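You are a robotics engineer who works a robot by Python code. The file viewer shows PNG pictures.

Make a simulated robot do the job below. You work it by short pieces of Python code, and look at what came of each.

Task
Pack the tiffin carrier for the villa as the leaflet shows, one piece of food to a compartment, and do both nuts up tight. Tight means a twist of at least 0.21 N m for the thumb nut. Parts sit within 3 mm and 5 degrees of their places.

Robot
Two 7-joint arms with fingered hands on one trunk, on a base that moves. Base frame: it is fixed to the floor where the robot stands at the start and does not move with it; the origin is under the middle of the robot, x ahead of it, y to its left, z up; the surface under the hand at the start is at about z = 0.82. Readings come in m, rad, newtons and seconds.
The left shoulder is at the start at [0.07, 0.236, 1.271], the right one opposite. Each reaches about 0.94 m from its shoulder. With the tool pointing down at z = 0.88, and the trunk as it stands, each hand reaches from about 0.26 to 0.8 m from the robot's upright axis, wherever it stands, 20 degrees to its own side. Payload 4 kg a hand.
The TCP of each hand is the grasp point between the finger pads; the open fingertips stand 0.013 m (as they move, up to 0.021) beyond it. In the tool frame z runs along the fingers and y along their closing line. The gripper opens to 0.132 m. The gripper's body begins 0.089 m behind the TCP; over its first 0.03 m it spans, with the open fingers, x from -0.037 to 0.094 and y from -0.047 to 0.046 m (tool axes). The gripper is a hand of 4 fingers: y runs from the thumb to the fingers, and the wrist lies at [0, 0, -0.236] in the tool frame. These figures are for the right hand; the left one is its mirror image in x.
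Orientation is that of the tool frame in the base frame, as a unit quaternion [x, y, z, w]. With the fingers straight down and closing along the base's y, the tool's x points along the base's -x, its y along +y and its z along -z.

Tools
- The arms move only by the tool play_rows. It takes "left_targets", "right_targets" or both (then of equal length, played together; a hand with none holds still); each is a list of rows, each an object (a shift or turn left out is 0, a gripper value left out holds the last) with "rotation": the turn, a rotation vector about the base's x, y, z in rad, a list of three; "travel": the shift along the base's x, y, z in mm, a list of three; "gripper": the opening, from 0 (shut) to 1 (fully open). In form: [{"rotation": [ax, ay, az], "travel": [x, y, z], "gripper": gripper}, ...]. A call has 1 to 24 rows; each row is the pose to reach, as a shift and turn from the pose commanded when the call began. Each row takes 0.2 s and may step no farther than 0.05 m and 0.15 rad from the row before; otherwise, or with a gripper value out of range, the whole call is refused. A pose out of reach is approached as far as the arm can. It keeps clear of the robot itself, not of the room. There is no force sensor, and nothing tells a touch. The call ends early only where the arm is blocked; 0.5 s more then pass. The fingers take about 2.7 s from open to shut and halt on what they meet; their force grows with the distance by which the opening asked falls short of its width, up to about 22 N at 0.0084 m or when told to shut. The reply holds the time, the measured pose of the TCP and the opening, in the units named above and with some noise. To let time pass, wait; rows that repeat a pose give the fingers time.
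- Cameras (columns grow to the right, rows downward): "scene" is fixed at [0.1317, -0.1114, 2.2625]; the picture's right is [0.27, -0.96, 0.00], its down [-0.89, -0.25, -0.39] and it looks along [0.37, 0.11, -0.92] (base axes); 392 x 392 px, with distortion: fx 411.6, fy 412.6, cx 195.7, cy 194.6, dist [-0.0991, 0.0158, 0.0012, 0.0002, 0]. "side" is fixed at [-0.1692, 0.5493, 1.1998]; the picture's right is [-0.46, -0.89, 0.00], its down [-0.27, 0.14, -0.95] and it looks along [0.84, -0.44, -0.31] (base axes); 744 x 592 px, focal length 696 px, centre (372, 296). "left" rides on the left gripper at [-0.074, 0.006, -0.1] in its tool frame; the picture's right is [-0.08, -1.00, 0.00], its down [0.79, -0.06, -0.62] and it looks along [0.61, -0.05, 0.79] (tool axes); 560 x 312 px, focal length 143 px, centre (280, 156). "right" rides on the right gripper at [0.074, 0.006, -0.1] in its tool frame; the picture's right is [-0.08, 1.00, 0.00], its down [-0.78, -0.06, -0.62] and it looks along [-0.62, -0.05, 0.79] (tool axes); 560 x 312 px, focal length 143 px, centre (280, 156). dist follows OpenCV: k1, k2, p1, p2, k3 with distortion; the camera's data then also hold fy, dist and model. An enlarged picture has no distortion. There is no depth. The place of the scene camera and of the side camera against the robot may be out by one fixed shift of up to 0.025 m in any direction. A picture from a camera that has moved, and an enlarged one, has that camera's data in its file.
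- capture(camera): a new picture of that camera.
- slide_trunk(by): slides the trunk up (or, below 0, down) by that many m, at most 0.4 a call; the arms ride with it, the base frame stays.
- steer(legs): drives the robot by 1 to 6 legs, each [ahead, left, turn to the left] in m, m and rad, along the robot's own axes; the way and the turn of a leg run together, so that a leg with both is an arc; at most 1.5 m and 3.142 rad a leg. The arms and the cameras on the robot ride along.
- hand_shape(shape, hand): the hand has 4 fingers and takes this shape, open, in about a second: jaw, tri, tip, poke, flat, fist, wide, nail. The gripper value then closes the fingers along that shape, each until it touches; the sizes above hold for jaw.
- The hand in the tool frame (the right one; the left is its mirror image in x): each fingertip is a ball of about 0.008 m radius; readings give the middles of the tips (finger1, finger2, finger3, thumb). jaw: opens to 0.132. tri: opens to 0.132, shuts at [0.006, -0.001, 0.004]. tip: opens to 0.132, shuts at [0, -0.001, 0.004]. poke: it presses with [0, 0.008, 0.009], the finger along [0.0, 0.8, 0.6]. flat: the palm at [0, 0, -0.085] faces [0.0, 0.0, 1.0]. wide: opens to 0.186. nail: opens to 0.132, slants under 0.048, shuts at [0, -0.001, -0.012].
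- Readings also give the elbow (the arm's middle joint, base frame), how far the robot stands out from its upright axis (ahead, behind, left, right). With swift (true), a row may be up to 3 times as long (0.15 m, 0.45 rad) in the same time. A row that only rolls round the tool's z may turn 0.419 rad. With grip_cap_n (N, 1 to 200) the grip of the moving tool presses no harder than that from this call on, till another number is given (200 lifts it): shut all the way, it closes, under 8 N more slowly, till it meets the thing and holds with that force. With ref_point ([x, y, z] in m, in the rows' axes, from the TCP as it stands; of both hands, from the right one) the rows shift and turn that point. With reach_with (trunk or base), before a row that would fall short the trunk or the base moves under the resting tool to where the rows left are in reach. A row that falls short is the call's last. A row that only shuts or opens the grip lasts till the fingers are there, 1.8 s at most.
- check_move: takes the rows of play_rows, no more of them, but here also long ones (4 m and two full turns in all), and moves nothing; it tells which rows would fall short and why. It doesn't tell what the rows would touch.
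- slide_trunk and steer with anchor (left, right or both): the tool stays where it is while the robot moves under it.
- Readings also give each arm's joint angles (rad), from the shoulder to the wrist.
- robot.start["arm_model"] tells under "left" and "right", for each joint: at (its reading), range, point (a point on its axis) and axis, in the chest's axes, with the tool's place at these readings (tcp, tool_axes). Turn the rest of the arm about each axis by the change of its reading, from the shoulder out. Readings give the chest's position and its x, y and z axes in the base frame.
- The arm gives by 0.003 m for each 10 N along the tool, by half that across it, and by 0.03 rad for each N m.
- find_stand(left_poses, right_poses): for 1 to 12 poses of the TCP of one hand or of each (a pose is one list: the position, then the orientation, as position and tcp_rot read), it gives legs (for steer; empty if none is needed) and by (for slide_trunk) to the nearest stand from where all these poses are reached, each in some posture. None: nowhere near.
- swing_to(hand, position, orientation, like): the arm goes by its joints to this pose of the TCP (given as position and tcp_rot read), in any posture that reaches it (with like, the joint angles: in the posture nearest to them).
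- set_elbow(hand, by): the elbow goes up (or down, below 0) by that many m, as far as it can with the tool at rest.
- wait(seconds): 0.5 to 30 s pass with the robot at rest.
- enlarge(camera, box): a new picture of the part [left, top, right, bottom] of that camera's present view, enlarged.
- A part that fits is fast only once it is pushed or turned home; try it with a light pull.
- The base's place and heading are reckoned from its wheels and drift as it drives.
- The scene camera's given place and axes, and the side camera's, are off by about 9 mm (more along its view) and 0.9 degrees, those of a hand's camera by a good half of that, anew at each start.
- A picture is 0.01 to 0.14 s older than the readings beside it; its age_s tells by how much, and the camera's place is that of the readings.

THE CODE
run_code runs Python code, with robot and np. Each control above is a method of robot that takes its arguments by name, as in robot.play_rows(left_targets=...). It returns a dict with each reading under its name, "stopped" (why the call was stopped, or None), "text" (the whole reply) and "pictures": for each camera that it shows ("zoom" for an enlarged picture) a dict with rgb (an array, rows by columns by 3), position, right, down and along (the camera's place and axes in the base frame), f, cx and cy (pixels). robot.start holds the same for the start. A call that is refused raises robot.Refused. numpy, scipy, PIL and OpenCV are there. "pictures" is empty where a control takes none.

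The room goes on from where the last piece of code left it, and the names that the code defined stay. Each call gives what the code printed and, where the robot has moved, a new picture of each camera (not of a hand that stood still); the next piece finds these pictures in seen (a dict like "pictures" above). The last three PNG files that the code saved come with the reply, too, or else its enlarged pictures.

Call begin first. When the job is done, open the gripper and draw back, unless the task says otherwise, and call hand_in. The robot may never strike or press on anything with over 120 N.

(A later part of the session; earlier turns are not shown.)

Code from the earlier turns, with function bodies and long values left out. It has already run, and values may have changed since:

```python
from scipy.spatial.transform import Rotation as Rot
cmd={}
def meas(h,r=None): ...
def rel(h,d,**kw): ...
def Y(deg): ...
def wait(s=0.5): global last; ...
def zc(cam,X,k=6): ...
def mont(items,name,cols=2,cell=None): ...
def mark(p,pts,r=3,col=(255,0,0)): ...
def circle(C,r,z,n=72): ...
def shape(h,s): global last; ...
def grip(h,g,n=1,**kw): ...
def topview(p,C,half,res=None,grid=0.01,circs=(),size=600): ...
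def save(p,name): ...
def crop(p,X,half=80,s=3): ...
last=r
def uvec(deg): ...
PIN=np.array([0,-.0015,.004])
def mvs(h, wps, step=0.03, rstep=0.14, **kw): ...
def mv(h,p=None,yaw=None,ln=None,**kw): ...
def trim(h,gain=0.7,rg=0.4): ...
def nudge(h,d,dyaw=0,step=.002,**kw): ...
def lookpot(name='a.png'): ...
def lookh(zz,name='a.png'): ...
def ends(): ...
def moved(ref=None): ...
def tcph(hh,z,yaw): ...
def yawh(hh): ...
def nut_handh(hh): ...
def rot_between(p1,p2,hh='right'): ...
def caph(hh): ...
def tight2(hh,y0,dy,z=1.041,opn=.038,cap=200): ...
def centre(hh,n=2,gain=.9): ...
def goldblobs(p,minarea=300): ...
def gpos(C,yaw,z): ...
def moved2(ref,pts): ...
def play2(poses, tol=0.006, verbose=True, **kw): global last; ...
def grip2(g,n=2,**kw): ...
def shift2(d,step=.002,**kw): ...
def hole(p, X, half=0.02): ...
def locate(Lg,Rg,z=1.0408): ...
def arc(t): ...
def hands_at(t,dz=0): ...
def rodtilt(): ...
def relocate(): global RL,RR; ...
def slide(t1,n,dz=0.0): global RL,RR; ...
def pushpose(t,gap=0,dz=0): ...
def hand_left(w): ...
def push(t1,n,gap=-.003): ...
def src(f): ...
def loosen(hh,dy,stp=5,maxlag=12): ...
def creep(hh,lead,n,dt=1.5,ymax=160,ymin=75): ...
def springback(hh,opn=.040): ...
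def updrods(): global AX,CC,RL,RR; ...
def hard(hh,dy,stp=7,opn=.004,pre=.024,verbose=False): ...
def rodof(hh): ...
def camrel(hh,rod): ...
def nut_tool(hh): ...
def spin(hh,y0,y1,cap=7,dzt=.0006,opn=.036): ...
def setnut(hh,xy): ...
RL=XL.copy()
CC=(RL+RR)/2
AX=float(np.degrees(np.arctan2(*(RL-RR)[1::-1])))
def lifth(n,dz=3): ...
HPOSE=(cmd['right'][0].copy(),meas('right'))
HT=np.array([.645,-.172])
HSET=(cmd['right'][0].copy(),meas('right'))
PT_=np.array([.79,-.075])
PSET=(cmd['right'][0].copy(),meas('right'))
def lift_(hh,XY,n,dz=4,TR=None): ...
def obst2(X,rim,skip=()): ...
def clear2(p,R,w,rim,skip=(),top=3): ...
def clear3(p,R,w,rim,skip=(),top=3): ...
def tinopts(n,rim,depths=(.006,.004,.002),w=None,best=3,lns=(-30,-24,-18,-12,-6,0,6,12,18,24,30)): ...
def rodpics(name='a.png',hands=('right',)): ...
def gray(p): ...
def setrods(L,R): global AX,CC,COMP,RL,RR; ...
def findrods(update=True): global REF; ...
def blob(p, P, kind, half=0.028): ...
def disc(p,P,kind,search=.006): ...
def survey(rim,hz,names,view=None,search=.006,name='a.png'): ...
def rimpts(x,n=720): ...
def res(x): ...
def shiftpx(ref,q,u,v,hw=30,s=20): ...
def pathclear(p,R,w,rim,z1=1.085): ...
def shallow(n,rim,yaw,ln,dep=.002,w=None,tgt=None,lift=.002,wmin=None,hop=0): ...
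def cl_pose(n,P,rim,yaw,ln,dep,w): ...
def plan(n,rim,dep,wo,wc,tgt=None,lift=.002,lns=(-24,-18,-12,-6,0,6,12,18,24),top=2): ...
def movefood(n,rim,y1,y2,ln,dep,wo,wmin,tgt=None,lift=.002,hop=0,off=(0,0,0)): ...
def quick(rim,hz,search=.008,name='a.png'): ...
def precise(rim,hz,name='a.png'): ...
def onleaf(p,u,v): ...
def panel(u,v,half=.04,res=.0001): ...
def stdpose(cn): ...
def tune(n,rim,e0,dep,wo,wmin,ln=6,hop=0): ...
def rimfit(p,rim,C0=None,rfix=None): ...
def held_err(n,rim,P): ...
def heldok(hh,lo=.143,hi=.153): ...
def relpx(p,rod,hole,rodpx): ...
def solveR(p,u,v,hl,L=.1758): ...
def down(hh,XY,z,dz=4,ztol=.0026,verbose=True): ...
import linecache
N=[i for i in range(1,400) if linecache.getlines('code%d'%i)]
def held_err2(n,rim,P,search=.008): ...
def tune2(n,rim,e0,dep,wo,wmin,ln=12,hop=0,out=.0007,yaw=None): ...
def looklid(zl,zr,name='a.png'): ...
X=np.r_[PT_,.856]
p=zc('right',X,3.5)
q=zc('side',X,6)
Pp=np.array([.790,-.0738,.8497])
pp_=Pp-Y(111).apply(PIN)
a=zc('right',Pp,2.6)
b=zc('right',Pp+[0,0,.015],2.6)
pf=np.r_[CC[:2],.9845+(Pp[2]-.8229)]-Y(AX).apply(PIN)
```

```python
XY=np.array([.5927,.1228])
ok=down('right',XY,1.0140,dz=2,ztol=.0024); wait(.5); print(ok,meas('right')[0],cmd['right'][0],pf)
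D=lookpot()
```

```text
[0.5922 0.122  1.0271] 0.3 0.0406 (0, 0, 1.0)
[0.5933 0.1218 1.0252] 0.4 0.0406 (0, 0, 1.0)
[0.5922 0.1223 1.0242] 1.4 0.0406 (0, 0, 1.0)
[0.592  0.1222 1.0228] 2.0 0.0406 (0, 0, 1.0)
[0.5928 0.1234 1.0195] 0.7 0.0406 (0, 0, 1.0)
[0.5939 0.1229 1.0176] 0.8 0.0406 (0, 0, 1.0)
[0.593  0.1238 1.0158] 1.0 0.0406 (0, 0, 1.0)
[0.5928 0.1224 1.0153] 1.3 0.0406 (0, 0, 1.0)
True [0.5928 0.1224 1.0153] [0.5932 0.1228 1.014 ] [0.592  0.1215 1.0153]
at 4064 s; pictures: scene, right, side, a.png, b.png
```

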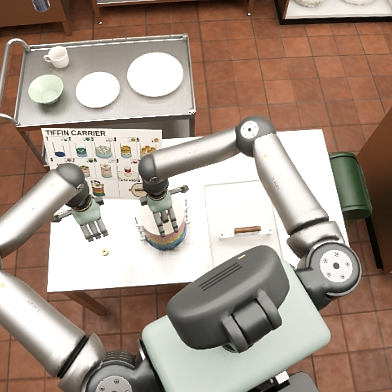

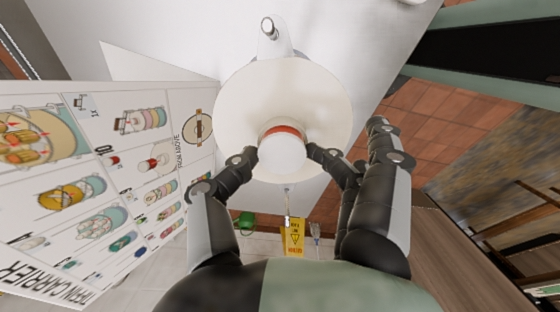

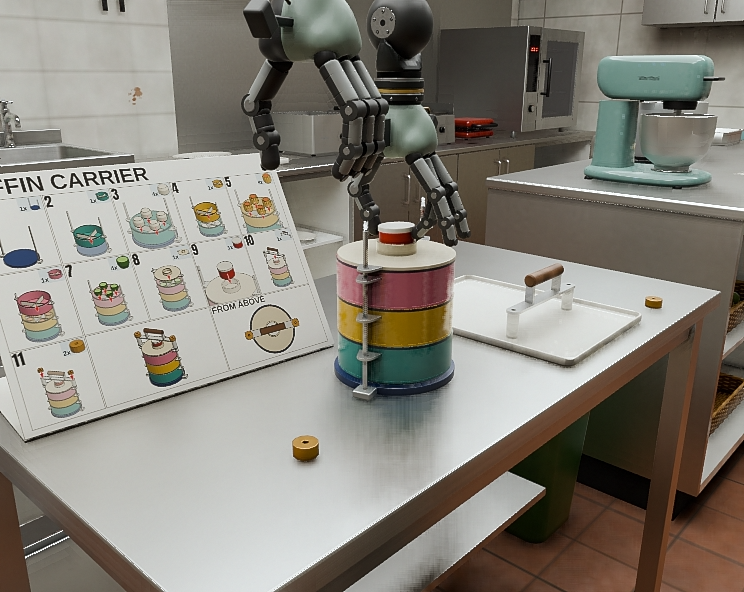

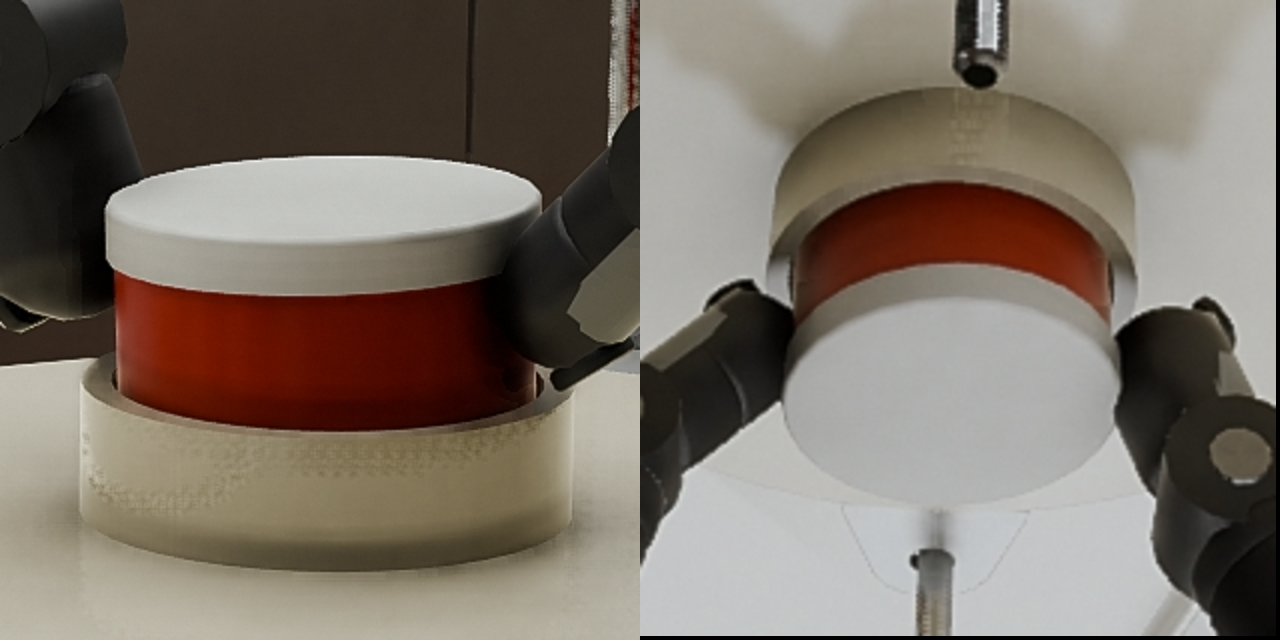

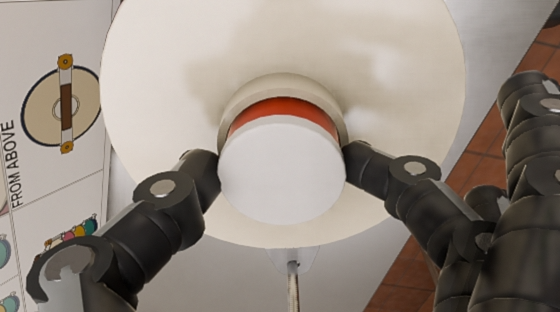

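```python
grip('right',.058/.132,2); wait(.5); print(last['right_grip_width'],moved())
mv('right',[*cmd['right'][0][:2],1.11],step=.012,verbose=False); mv('right',[.72,-.06,1.11],AX,0,verbose=False)
D=lookpot(); save(mark(D['s'],circle(CC,.023,1.0175,36),1.5),'b.png')
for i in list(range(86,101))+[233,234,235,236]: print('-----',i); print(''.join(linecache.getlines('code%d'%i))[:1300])
```

```text
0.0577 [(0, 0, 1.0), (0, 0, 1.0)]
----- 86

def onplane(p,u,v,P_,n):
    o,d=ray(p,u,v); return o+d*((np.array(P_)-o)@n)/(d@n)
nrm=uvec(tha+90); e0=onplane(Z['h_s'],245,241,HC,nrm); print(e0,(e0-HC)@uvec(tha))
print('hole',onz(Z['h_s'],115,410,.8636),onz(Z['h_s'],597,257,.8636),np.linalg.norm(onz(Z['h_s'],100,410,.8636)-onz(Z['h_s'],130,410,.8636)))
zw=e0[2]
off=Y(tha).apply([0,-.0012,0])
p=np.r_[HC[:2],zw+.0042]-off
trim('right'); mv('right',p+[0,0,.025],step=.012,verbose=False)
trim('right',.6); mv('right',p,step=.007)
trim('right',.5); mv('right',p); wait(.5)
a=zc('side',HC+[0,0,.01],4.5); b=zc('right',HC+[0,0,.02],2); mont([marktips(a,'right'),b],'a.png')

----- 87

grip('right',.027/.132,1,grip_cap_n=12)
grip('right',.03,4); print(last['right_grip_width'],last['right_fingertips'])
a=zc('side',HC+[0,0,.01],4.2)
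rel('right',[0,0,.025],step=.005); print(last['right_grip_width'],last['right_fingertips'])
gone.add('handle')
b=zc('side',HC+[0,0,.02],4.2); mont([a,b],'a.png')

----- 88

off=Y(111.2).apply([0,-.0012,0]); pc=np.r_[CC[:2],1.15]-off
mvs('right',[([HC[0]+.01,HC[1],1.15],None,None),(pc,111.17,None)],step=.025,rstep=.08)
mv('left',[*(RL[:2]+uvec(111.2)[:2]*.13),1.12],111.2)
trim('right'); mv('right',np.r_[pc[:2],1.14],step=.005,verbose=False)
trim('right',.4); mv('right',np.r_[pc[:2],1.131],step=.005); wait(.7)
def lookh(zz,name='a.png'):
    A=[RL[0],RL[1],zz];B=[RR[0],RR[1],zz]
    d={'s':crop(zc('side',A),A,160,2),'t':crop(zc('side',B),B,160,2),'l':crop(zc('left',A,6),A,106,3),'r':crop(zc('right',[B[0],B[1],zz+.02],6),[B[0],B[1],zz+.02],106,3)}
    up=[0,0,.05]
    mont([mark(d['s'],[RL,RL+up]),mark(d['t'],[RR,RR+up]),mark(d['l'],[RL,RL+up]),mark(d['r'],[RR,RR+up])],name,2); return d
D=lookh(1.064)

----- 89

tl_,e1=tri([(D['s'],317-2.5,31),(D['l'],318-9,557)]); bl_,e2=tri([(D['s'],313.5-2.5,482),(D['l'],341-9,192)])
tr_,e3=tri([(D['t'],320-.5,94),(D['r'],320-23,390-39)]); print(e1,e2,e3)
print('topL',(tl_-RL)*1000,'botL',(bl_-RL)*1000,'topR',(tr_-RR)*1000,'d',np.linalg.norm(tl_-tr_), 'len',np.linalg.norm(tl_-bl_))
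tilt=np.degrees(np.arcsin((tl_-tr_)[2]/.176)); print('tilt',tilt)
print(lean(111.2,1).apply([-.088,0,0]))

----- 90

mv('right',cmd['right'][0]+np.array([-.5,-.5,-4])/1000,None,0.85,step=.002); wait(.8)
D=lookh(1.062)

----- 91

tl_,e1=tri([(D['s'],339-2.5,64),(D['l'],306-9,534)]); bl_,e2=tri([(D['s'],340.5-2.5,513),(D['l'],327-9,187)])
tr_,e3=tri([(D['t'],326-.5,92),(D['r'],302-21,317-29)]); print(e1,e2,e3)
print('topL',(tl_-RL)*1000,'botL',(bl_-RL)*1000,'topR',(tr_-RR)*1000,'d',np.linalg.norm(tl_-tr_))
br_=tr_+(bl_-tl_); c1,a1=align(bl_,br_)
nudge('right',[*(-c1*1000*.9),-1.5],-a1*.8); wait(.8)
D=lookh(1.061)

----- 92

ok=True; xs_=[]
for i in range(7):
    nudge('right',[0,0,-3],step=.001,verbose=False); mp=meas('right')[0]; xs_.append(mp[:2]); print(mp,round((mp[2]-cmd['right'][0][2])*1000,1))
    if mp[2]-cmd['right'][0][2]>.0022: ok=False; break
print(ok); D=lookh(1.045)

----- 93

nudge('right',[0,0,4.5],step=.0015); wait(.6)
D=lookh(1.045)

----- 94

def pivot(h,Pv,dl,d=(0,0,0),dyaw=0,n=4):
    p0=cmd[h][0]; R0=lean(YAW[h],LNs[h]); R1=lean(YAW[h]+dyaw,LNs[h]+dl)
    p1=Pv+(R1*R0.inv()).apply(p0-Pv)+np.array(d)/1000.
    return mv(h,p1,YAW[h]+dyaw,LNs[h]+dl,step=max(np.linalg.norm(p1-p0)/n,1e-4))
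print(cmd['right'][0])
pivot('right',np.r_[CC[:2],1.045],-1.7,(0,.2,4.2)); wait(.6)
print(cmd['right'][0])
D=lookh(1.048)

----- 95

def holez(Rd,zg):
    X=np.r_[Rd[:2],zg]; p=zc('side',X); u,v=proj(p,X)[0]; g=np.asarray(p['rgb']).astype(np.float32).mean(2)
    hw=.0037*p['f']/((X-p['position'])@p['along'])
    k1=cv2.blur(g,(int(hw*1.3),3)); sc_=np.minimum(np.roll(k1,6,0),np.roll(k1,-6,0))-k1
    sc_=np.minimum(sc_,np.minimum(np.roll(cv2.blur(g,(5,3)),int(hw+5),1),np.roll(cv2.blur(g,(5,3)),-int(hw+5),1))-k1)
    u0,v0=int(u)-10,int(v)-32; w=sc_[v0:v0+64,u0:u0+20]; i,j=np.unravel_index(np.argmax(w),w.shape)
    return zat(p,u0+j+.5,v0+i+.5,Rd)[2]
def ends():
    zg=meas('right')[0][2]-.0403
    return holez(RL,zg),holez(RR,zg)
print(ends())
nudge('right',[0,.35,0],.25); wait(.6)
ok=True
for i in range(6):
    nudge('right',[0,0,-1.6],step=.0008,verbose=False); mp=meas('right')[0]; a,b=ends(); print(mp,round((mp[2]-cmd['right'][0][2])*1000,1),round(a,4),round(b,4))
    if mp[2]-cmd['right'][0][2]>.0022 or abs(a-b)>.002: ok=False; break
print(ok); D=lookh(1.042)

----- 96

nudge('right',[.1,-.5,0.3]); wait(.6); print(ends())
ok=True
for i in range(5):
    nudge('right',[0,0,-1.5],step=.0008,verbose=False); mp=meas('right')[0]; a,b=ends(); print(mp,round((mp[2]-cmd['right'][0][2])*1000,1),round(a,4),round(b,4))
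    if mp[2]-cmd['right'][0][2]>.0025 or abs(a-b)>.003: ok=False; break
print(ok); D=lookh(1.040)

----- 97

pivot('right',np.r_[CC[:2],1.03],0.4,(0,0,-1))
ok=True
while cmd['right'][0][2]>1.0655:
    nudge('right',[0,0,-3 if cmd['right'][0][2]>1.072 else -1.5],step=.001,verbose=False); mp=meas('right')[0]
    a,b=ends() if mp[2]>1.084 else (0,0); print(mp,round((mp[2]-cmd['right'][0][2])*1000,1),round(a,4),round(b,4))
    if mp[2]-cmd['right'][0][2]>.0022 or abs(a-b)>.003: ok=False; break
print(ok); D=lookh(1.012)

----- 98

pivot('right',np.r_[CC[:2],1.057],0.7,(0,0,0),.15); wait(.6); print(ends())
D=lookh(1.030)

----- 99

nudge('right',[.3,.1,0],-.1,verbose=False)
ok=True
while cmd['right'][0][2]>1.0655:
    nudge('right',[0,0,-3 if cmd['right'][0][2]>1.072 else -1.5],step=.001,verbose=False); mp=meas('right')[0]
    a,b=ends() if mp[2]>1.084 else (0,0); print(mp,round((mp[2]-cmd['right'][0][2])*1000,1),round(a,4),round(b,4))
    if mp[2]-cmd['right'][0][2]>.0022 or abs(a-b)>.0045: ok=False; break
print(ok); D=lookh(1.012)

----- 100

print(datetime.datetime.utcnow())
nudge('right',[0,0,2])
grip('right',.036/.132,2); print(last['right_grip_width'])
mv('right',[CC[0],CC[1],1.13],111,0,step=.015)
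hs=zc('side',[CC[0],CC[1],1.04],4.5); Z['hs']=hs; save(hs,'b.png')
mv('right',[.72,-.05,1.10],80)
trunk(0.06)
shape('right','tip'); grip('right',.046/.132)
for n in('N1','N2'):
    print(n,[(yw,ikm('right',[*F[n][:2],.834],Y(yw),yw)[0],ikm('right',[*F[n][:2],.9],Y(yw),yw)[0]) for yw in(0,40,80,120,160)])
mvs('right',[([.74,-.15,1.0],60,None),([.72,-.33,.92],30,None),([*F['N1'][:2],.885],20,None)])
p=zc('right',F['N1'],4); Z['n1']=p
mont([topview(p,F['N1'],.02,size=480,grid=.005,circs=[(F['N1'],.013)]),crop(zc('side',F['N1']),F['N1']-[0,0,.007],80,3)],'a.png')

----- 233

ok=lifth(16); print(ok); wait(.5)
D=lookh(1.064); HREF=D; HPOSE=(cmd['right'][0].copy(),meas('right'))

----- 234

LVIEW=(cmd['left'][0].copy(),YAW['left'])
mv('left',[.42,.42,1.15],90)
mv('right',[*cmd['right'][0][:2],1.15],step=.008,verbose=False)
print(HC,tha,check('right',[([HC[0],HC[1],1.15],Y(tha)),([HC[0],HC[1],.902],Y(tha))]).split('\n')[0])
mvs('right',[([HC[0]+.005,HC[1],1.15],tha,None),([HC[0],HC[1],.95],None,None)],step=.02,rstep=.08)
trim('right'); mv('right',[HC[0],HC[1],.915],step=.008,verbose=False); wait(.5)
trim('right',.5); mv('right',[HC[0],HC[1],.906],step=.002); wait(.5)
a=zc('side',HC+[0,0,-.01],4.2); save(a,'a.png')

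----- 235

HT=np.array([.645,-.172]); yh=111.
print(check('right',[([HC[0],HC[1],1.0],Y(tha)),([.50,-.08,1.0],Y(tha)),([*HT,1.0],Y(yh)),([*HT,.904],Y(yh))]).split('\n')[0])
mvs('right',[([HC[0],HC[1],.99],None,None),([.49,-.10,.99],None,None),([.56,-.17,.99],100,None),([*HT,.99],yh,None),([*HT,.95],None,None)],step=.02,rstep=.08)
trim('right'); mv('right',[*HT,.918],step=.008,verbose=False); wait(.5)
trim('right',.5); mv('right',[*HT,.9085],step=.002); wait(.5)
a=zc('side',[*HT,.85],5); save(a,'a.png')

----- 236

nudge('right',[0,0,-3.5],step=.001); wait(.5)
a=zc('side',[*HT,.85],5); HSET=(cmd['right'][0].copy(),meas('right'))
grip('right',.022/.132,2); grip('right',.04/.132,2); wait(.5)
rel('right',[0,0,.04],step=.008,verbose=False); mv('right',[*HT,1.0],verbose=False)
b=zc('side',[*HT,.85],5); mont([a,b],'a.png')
at 4071 s; pictures: scene, right, side, a.png, b.png
```

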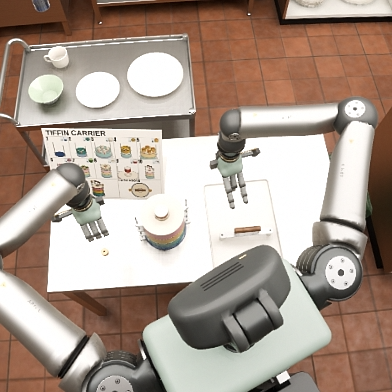

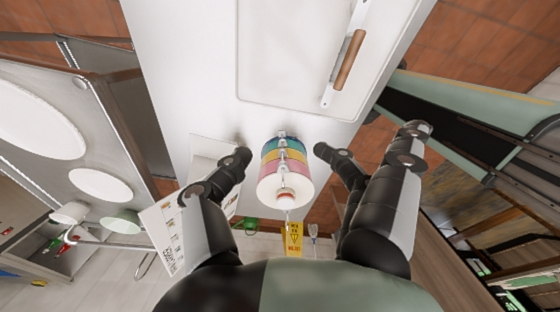

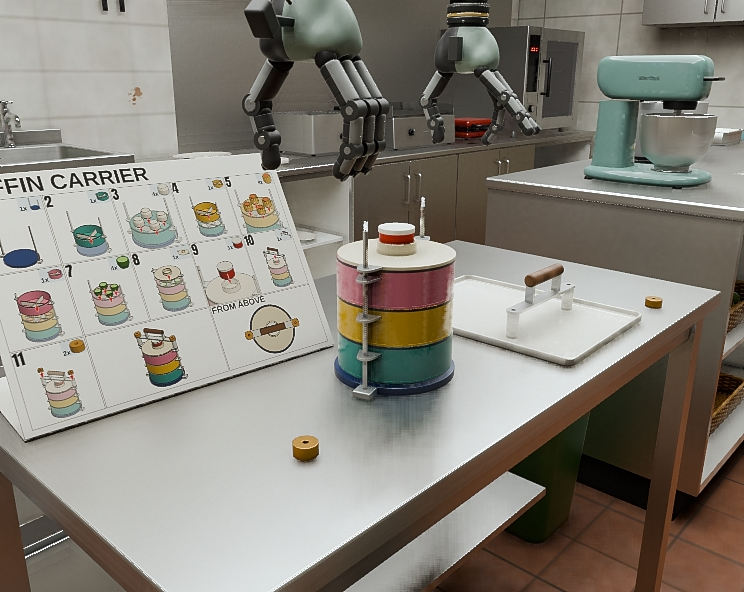

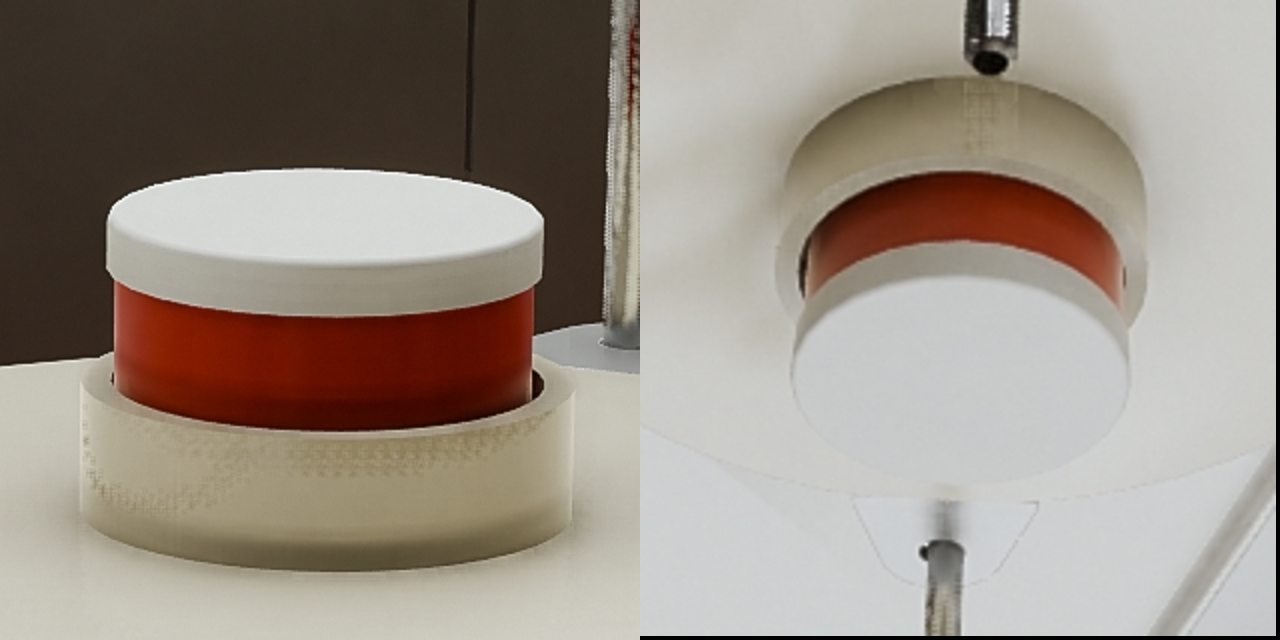

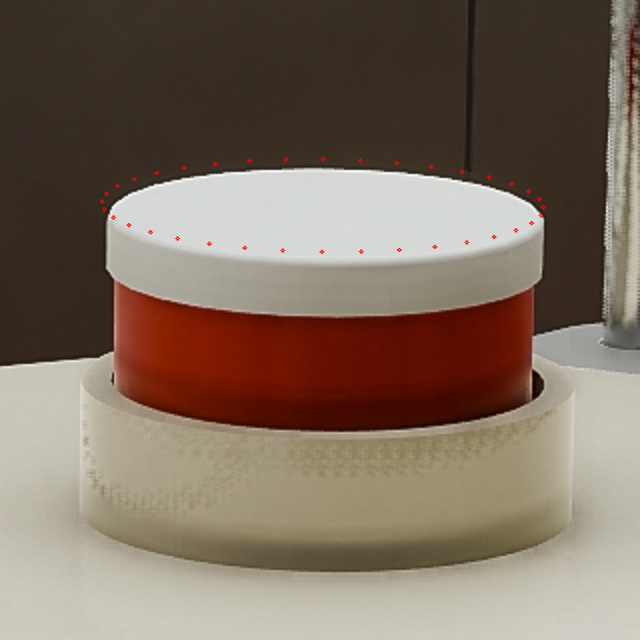

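```python
print(HSET[0],HSET[1][0],HPOSE[0],HPOSE[1][0]); 
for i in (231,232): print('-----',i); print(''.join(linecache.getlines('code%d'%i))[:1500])
findrods()
shape('right','jaw'); grip('right',.04/.132,2,grip_cap_n=12)
mvs('right',[([*HT,1.08],111,0),([*HT,.98],None,None)],step=.025); trim('right'); mv('right',[*HT,.945],step=.01); wait(.7)
zb=.8229+.0425; X=np.r_[HT,zb]; pred=[X+uvec(111)*s*.088 for s in(1,-1)]
q=zc('side',[*HT,.85],5)
mont([topview(zc('right',c_,5),c_,.015,size=400,circs=[(c_,.0039)]) for c_ in pred]+[topview(zc('side',c_,6),c_,.015,size=400,circs=[(c_,.0039)]) for c_ in pred],'a.png',4); save(q,'b.png')
```

```text
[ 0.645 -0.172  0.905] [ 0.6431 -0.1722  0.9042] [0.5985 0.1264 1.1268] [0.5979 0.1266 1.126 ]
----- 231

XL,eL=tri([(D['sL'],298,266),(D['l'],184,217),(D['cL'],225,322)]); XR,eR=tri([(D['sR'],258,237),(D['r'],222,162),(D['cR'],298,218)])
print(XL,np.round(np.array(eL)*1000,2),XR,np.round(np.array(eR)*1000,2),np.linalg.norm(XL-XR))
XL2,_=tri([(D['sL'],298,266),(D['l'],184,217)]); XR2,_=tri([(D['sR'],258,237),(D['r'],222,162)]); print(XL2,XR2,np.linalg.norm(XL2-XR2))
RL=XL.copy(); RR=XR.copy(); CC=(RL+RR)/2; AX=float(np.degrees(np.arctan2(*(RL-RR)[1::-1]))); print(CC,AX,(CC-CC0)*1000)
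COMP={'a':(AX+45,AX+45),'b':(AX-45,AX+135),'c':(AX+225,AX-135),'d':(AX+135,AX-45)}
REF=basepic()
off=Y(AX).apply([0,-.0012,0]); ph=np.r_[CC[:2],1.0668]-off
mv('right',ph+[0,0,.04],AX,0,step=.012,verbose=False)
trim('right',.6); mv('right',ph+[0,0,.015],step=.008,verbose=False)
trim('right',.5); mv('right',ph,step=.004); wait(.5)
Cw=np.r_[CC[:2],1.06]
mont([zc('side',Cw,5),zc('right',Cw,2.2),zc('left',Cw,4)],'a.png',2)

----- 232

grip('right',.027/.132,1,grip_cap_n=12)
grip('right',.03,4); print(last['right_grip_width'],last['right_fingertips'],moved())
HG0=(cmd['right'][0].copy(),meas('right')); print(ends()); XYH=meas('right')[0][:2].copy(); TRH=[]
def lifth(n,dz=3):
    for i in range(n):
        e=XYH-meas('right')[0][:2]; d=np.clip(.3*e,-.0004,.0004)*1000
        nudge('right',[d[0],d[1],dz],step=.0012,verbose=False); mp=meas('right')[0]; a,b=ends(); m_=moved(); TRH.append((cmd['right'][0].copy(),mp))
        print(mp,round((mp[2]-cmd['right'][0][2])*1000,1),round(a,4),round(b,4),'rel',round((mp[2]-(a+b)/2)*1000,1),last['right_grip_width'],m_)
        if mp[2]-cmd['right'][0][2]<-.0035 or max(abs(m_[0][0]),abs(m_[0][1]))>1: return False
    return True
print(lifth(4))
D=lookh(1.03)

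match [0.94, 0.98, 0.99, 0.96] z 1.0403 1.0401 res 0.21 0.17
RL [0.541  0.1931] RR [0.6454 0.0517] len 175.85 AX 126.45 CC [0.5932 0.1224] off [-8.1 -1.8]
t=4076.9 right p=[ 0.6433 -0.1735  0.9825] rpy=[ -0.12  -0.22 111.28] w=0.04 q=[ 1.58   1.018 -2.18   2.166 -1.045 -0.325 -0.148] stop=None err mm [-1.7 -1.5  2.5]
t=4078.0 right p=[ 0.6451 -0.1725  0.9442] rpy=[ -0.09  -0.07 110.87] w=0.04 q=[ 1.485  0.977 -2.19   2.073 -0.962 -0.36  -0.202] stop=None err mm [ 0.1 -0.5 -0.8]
at 4079 s; pictures: scene, right, side, a.png, b.png
```

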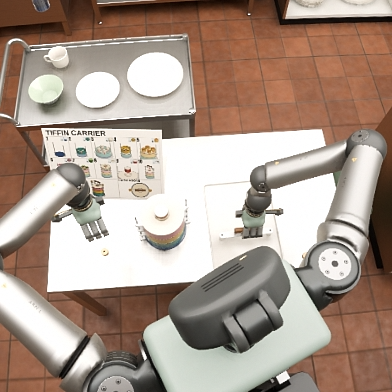

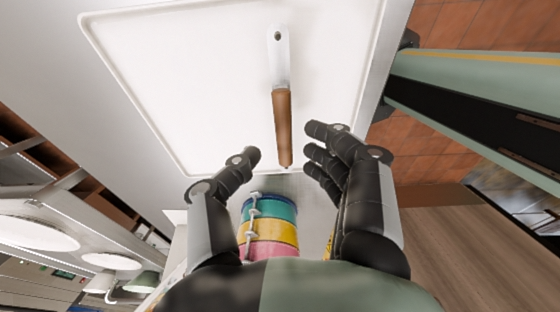

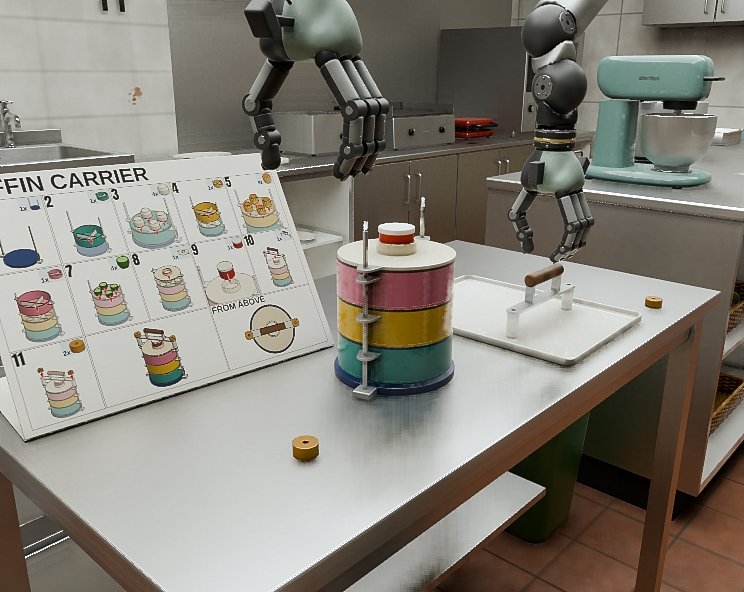

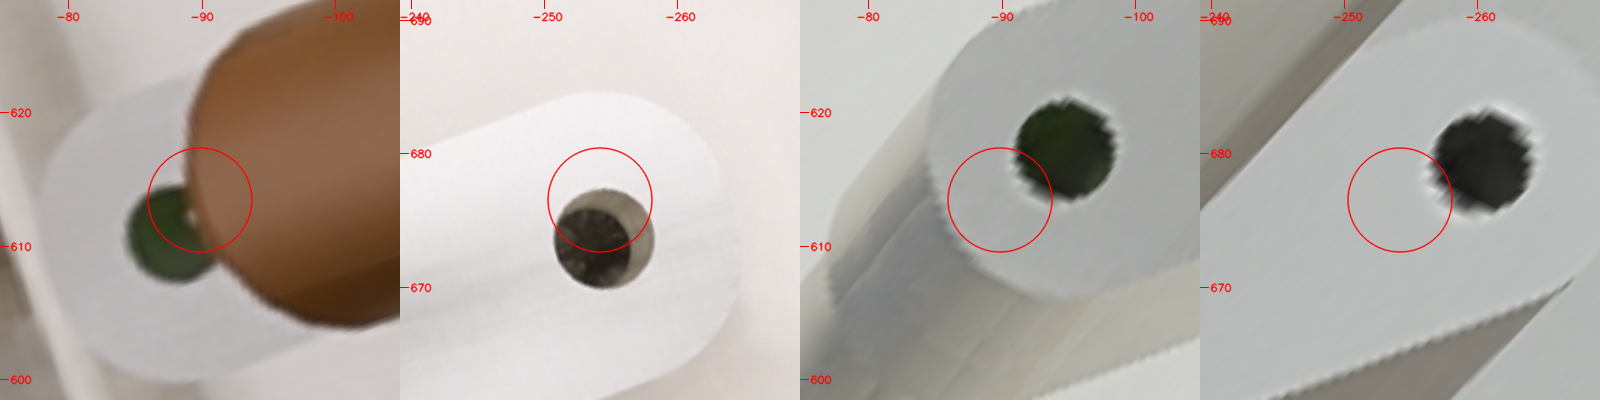

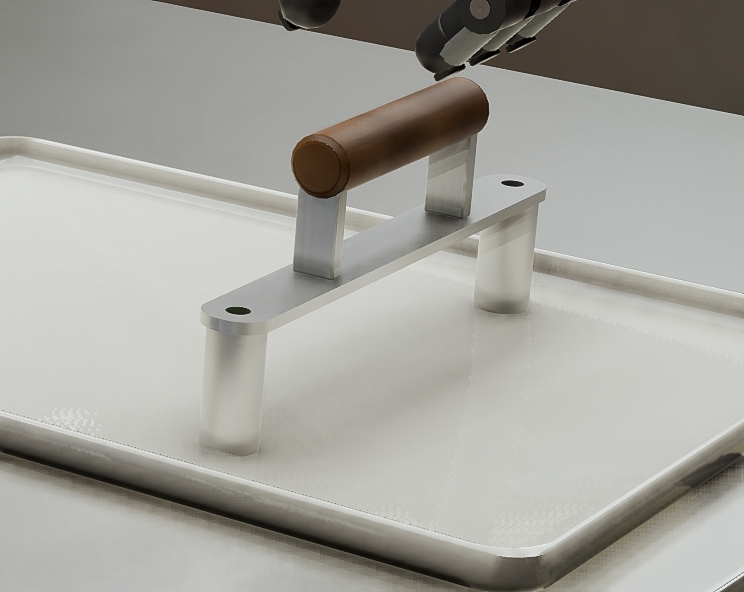

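```python
ph=np.array([.6422,-.1722,.9052])
trim('right',.5); mv('right',ph+[0,0,.015],110.7,step=.008,verbose=False); wait(.5)
trim('right',.5); mv('right',ph,step=.003); wait(.5)
grip('right',.027/.132,1,grip_cap_n=12); grip('right',.03,4); wait(.5); print(last['right_grip_width'],last['right_fingertips'])
a=zc('side',[*HT,.85],5)
rel('right',[0,0,.012],step=.003); wait(1); b=zc('side',[*HT,.85],5); print(last['right_grip_width'])
print('near',shiftpx(a,b,238,315,s=60),'far',shiftpx(a,b,512,188,s=60),'wood',shiftpx(a,b,320,168,s=60))
mont([a,b],'c.png')
off=Y(AX).apply([0,-.0012,0]); pc=np.r_[CC[:2],1.155]-off
mvs('right',[([*ph[:2],1.0],None,None),([.68,-.12,1.155],AX,None),(pc,None,None)],step=.02,rstep=.08)
trim('right'); mv('right',np.r_[pc[:2],1.14],step=.005,verbose=False)
trim('right',.4); mv('right',np.r_[pc[:2],1.130],step=.005); wait(.7); print(last['right_grip_width'],ends())
D=lookh(1.064)
```

```text
t=4081.8 right p=[ 0.6422 -0.1717  0.9053] rpy=[ -0.09  -0.07 110.87] w=0.04 q=[ 1.389  0.934 -2.197  1.986 -0.871 -0.391 -0.257] stop=None err mm [0.  0.5 0.1]
0.0149 [[0.0221, 0.0145, 0.0051], [-0.0003, 0.0147, 0.0053], [-0.0228, 0.0145, 0.0048], [-0.0007, -0.0172, 0.0027]]
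t=4086.8 right p=[ 0.6419 -0.1711  0.917 ] rpy=[ -0.03  -0.16 110.87] w=0.0149 q=[ 1.412  0.951 -2.19   2.018 -0.901 -0.389 -0.239] stop=None err mm [-0.3  1.1 -0.2]
0.0149
near (4, -39) far (4, -35) wood (5, -38)
t=4094.6 right p=[0.5925 0.1206 1.1555] rpy=[  0.41   0.21 126.26] w=0.0154 q=[ 1.873  0.225 -1.939  1.648 -1.253  0.272 -0.061] stop=None err mm [ 0.3 -1.1  0.5]
t=4096.6 right p=[0.5923 0.123  1.1299] rpy=[ -0.41  -0.21 126.51] w=0.0154 q=[ 1.829  0.222 -1.958  1.642 -1.22   0.218 -0.059] stop=None err mm [ 0.1  1.3 -0.1]
0.0154 (np.float64(1.0907317935445242), np.float64(1.091932763931611))
at 4097 s; pictures: scene, right, side, c.png, a.png
```

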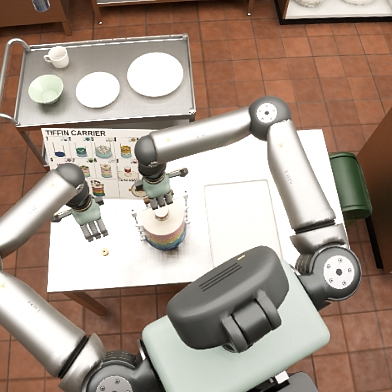

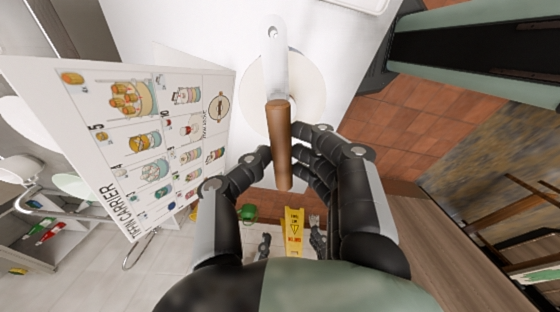

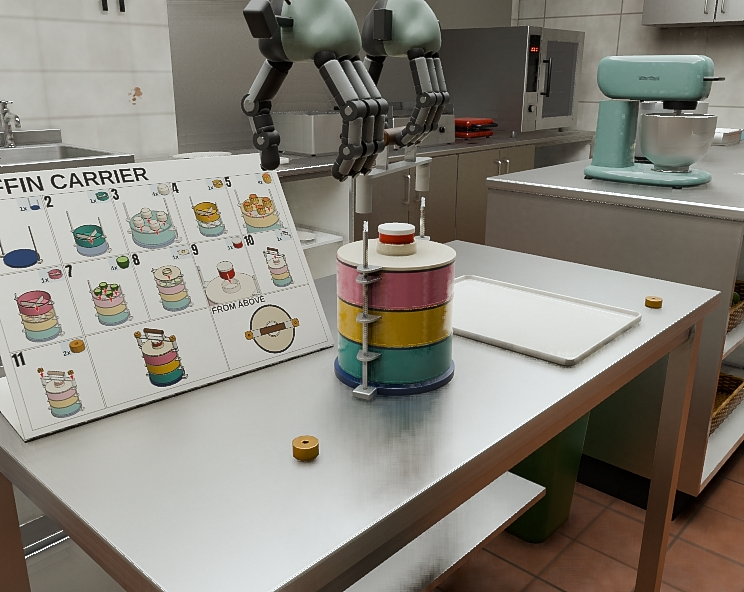

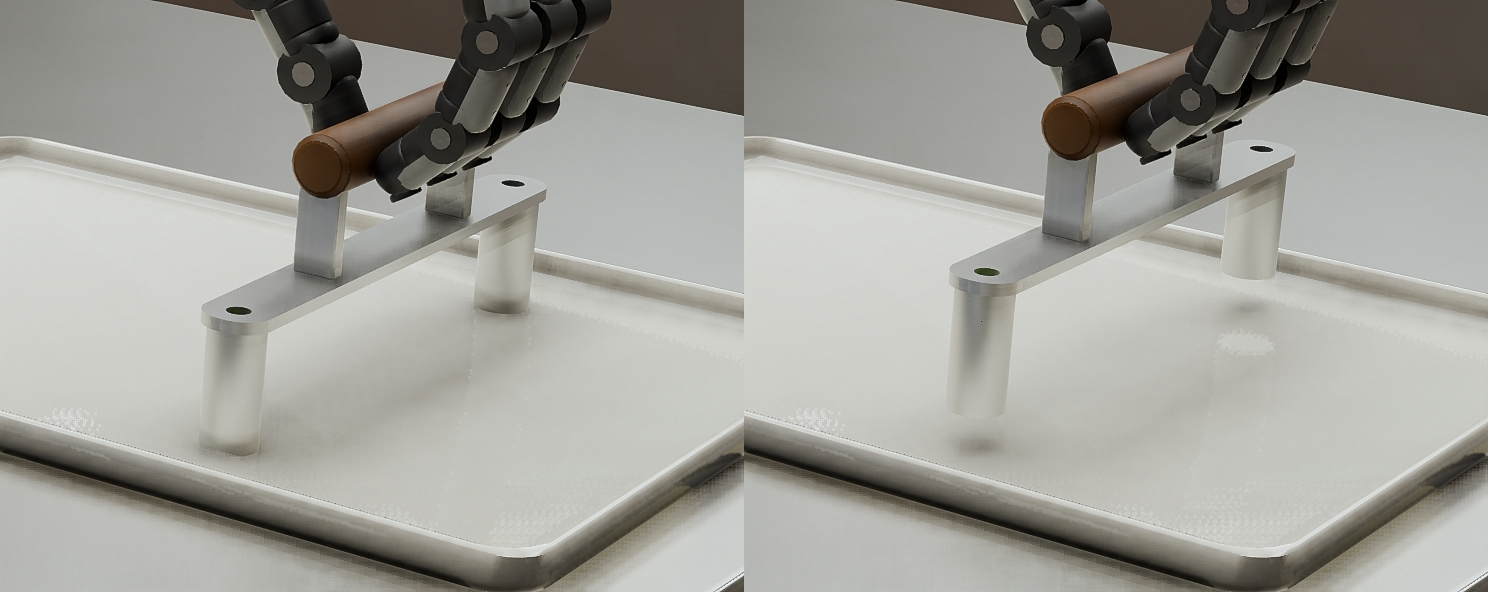

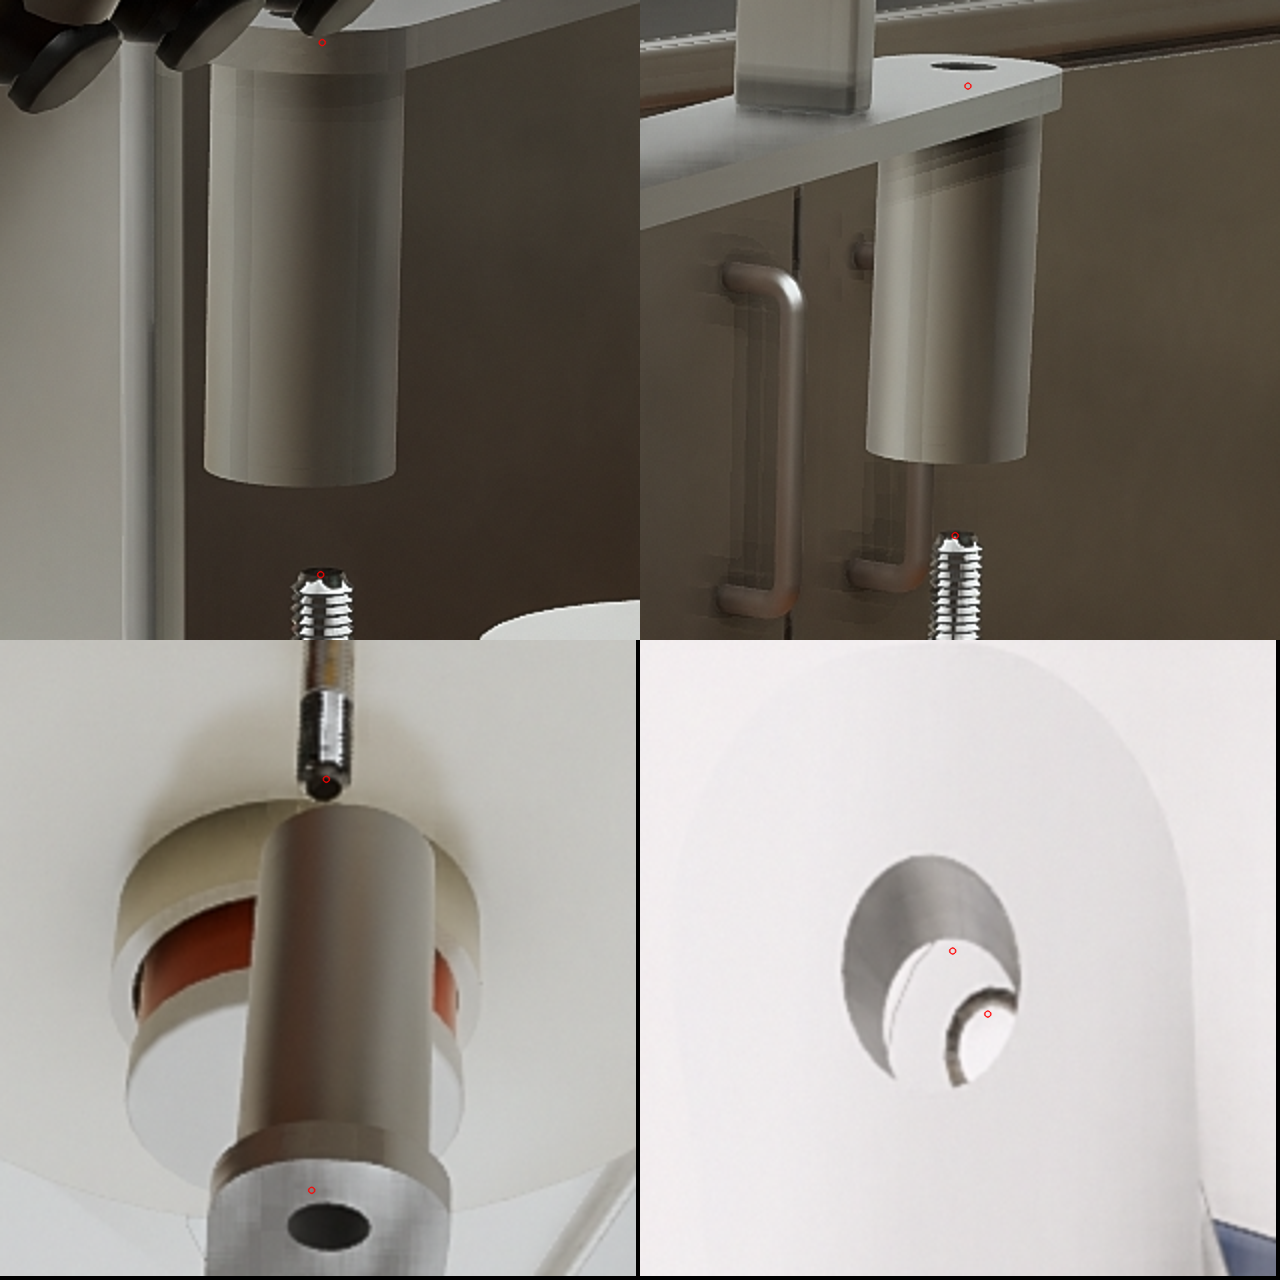

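```python
def roll(h,deg,axis=None):
    ax=uvec(AX) if axis is None else axis
    cmd[h]=(cmd[h][0],Rot.from_rotvec(-np.radians(deg)*ax)*cmd[h][1])
print(Rot.from_rotvec(np.radians(1)*uvec(AX)).apply([0,0,-.08])@uvec(AX-90))
mv('left',[*(RL[:2]+.115*uvec(AX)[:2]),1.135],verbose=False)
roll('right',0.7)
nudge('right',[-.4,-.4,-4],.15,step=.001); wait(.7)
print(ends()); D=lookh(1.064)
```

```text
-0.001396192514982681
t=4099.0 right p=[0.5926 0.1219 1.1247] rpy=[  0.46   0.1  126.36] w=0.0154 q=[ 1.822  0.216 -1.962  1.628 -1.222  0.229 -0.068] stop=None err mm [ 0.8  0.6 -1.3]
(np.float64(1.0885357914689586), np.float64(1.0891164874735904))
at 4100 s; pictures: scene, right, left, side, a.png
```

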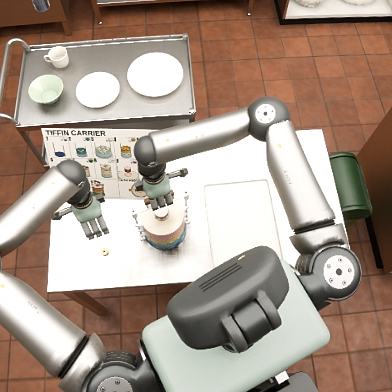

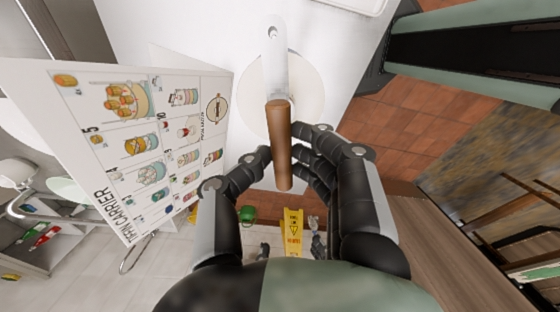

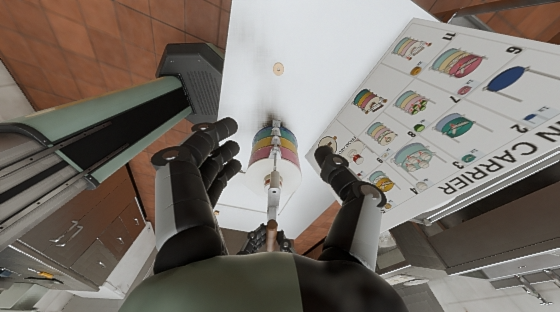

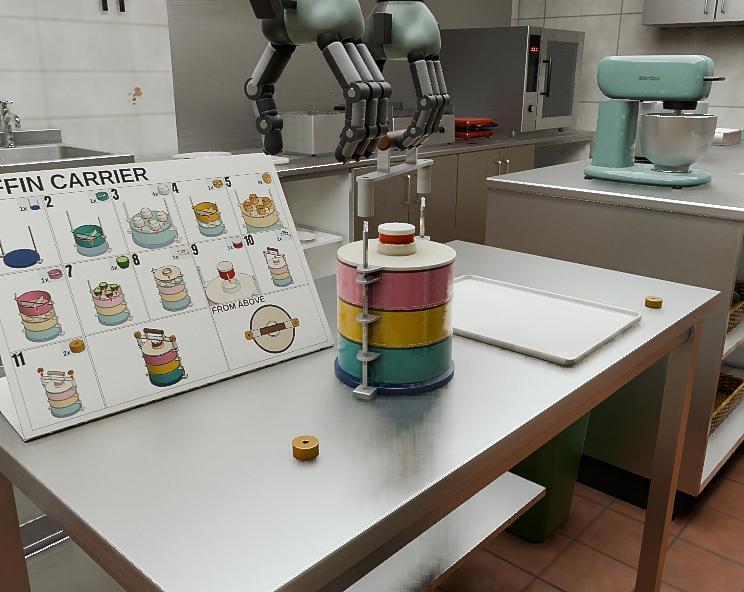

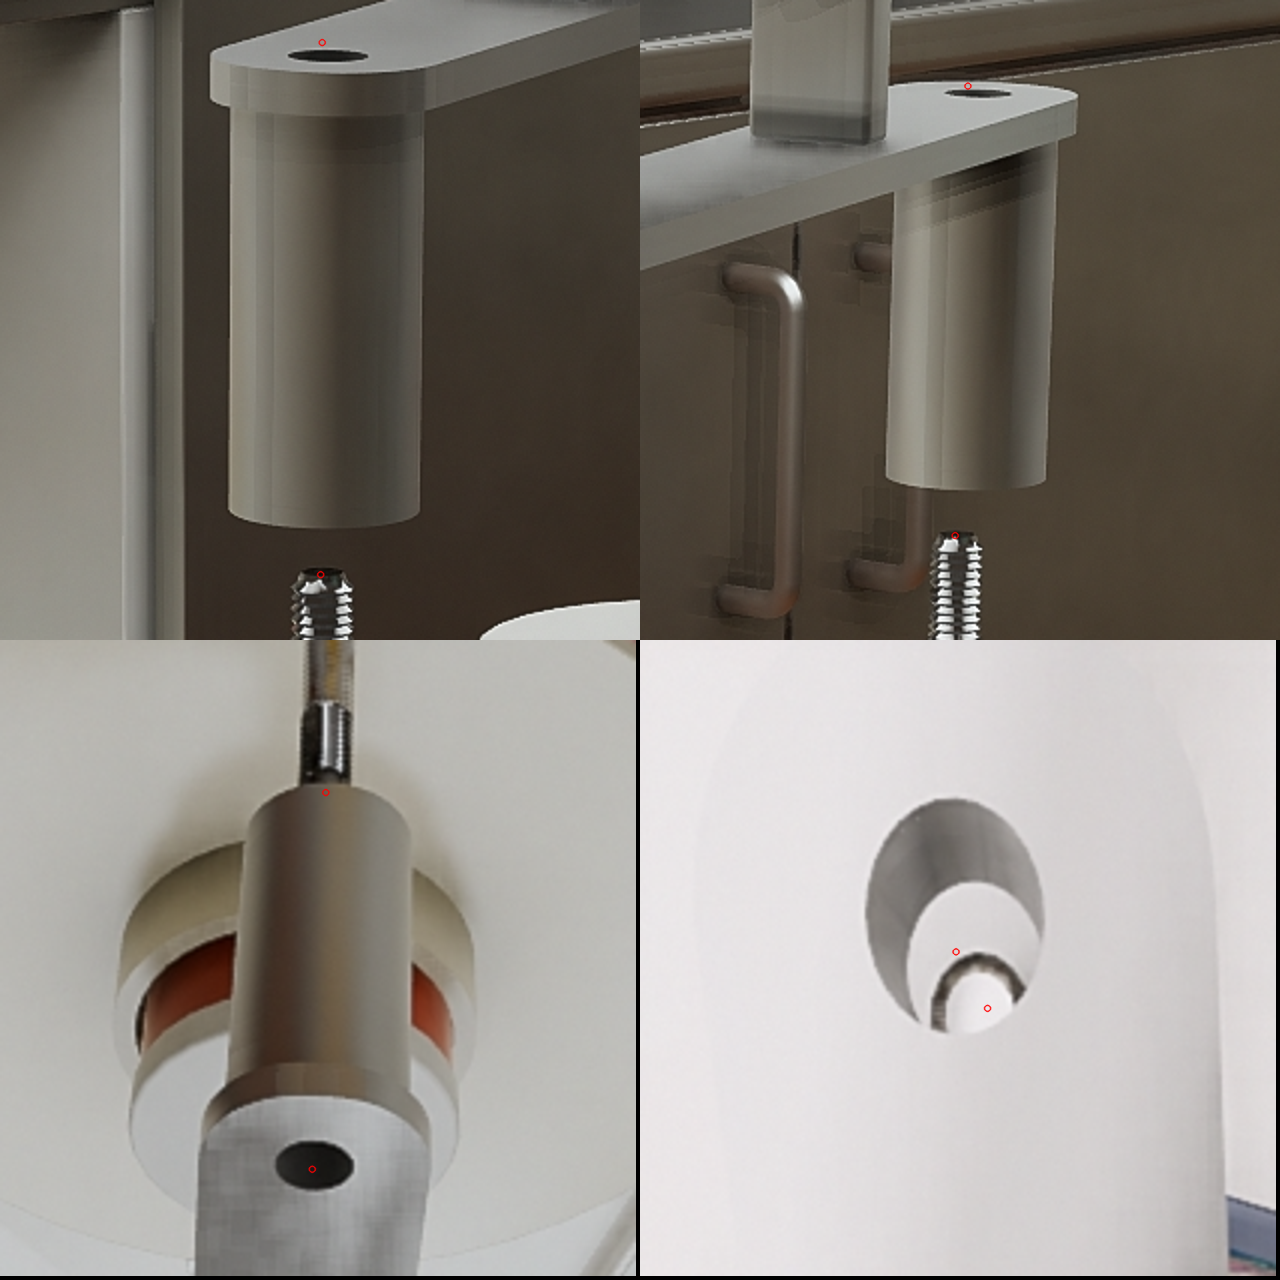

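```python
u_=uvec(AX); n_=uvec(AX-90); m0=meas('right')[0].copy()
nudge('right',1.6*u_-.1*n_+[0,0,-2],.15,step=.001); wait(.7)
print(np.round((meas('right')[0]-m0)@np.array([u_,n_]).T*1000,2),ends()); D=lookh(1.062)
```

```text
t=4100.8 right p=[0.5906 0.1239 1.1233] rpy=[  0.36   0.05 126.92] w=0.0154 q=[ 1.834  0.204 -1.983  1.628 -1.203  0.241 -0.066] stop=None err mm [-0.2  1.4 -0.7]
[ 2.3  -0.42] (np.float64(1.085950559919092), np.float64(1.086484004360003))
at 4101 s; pictures: scene, side, a.png
```

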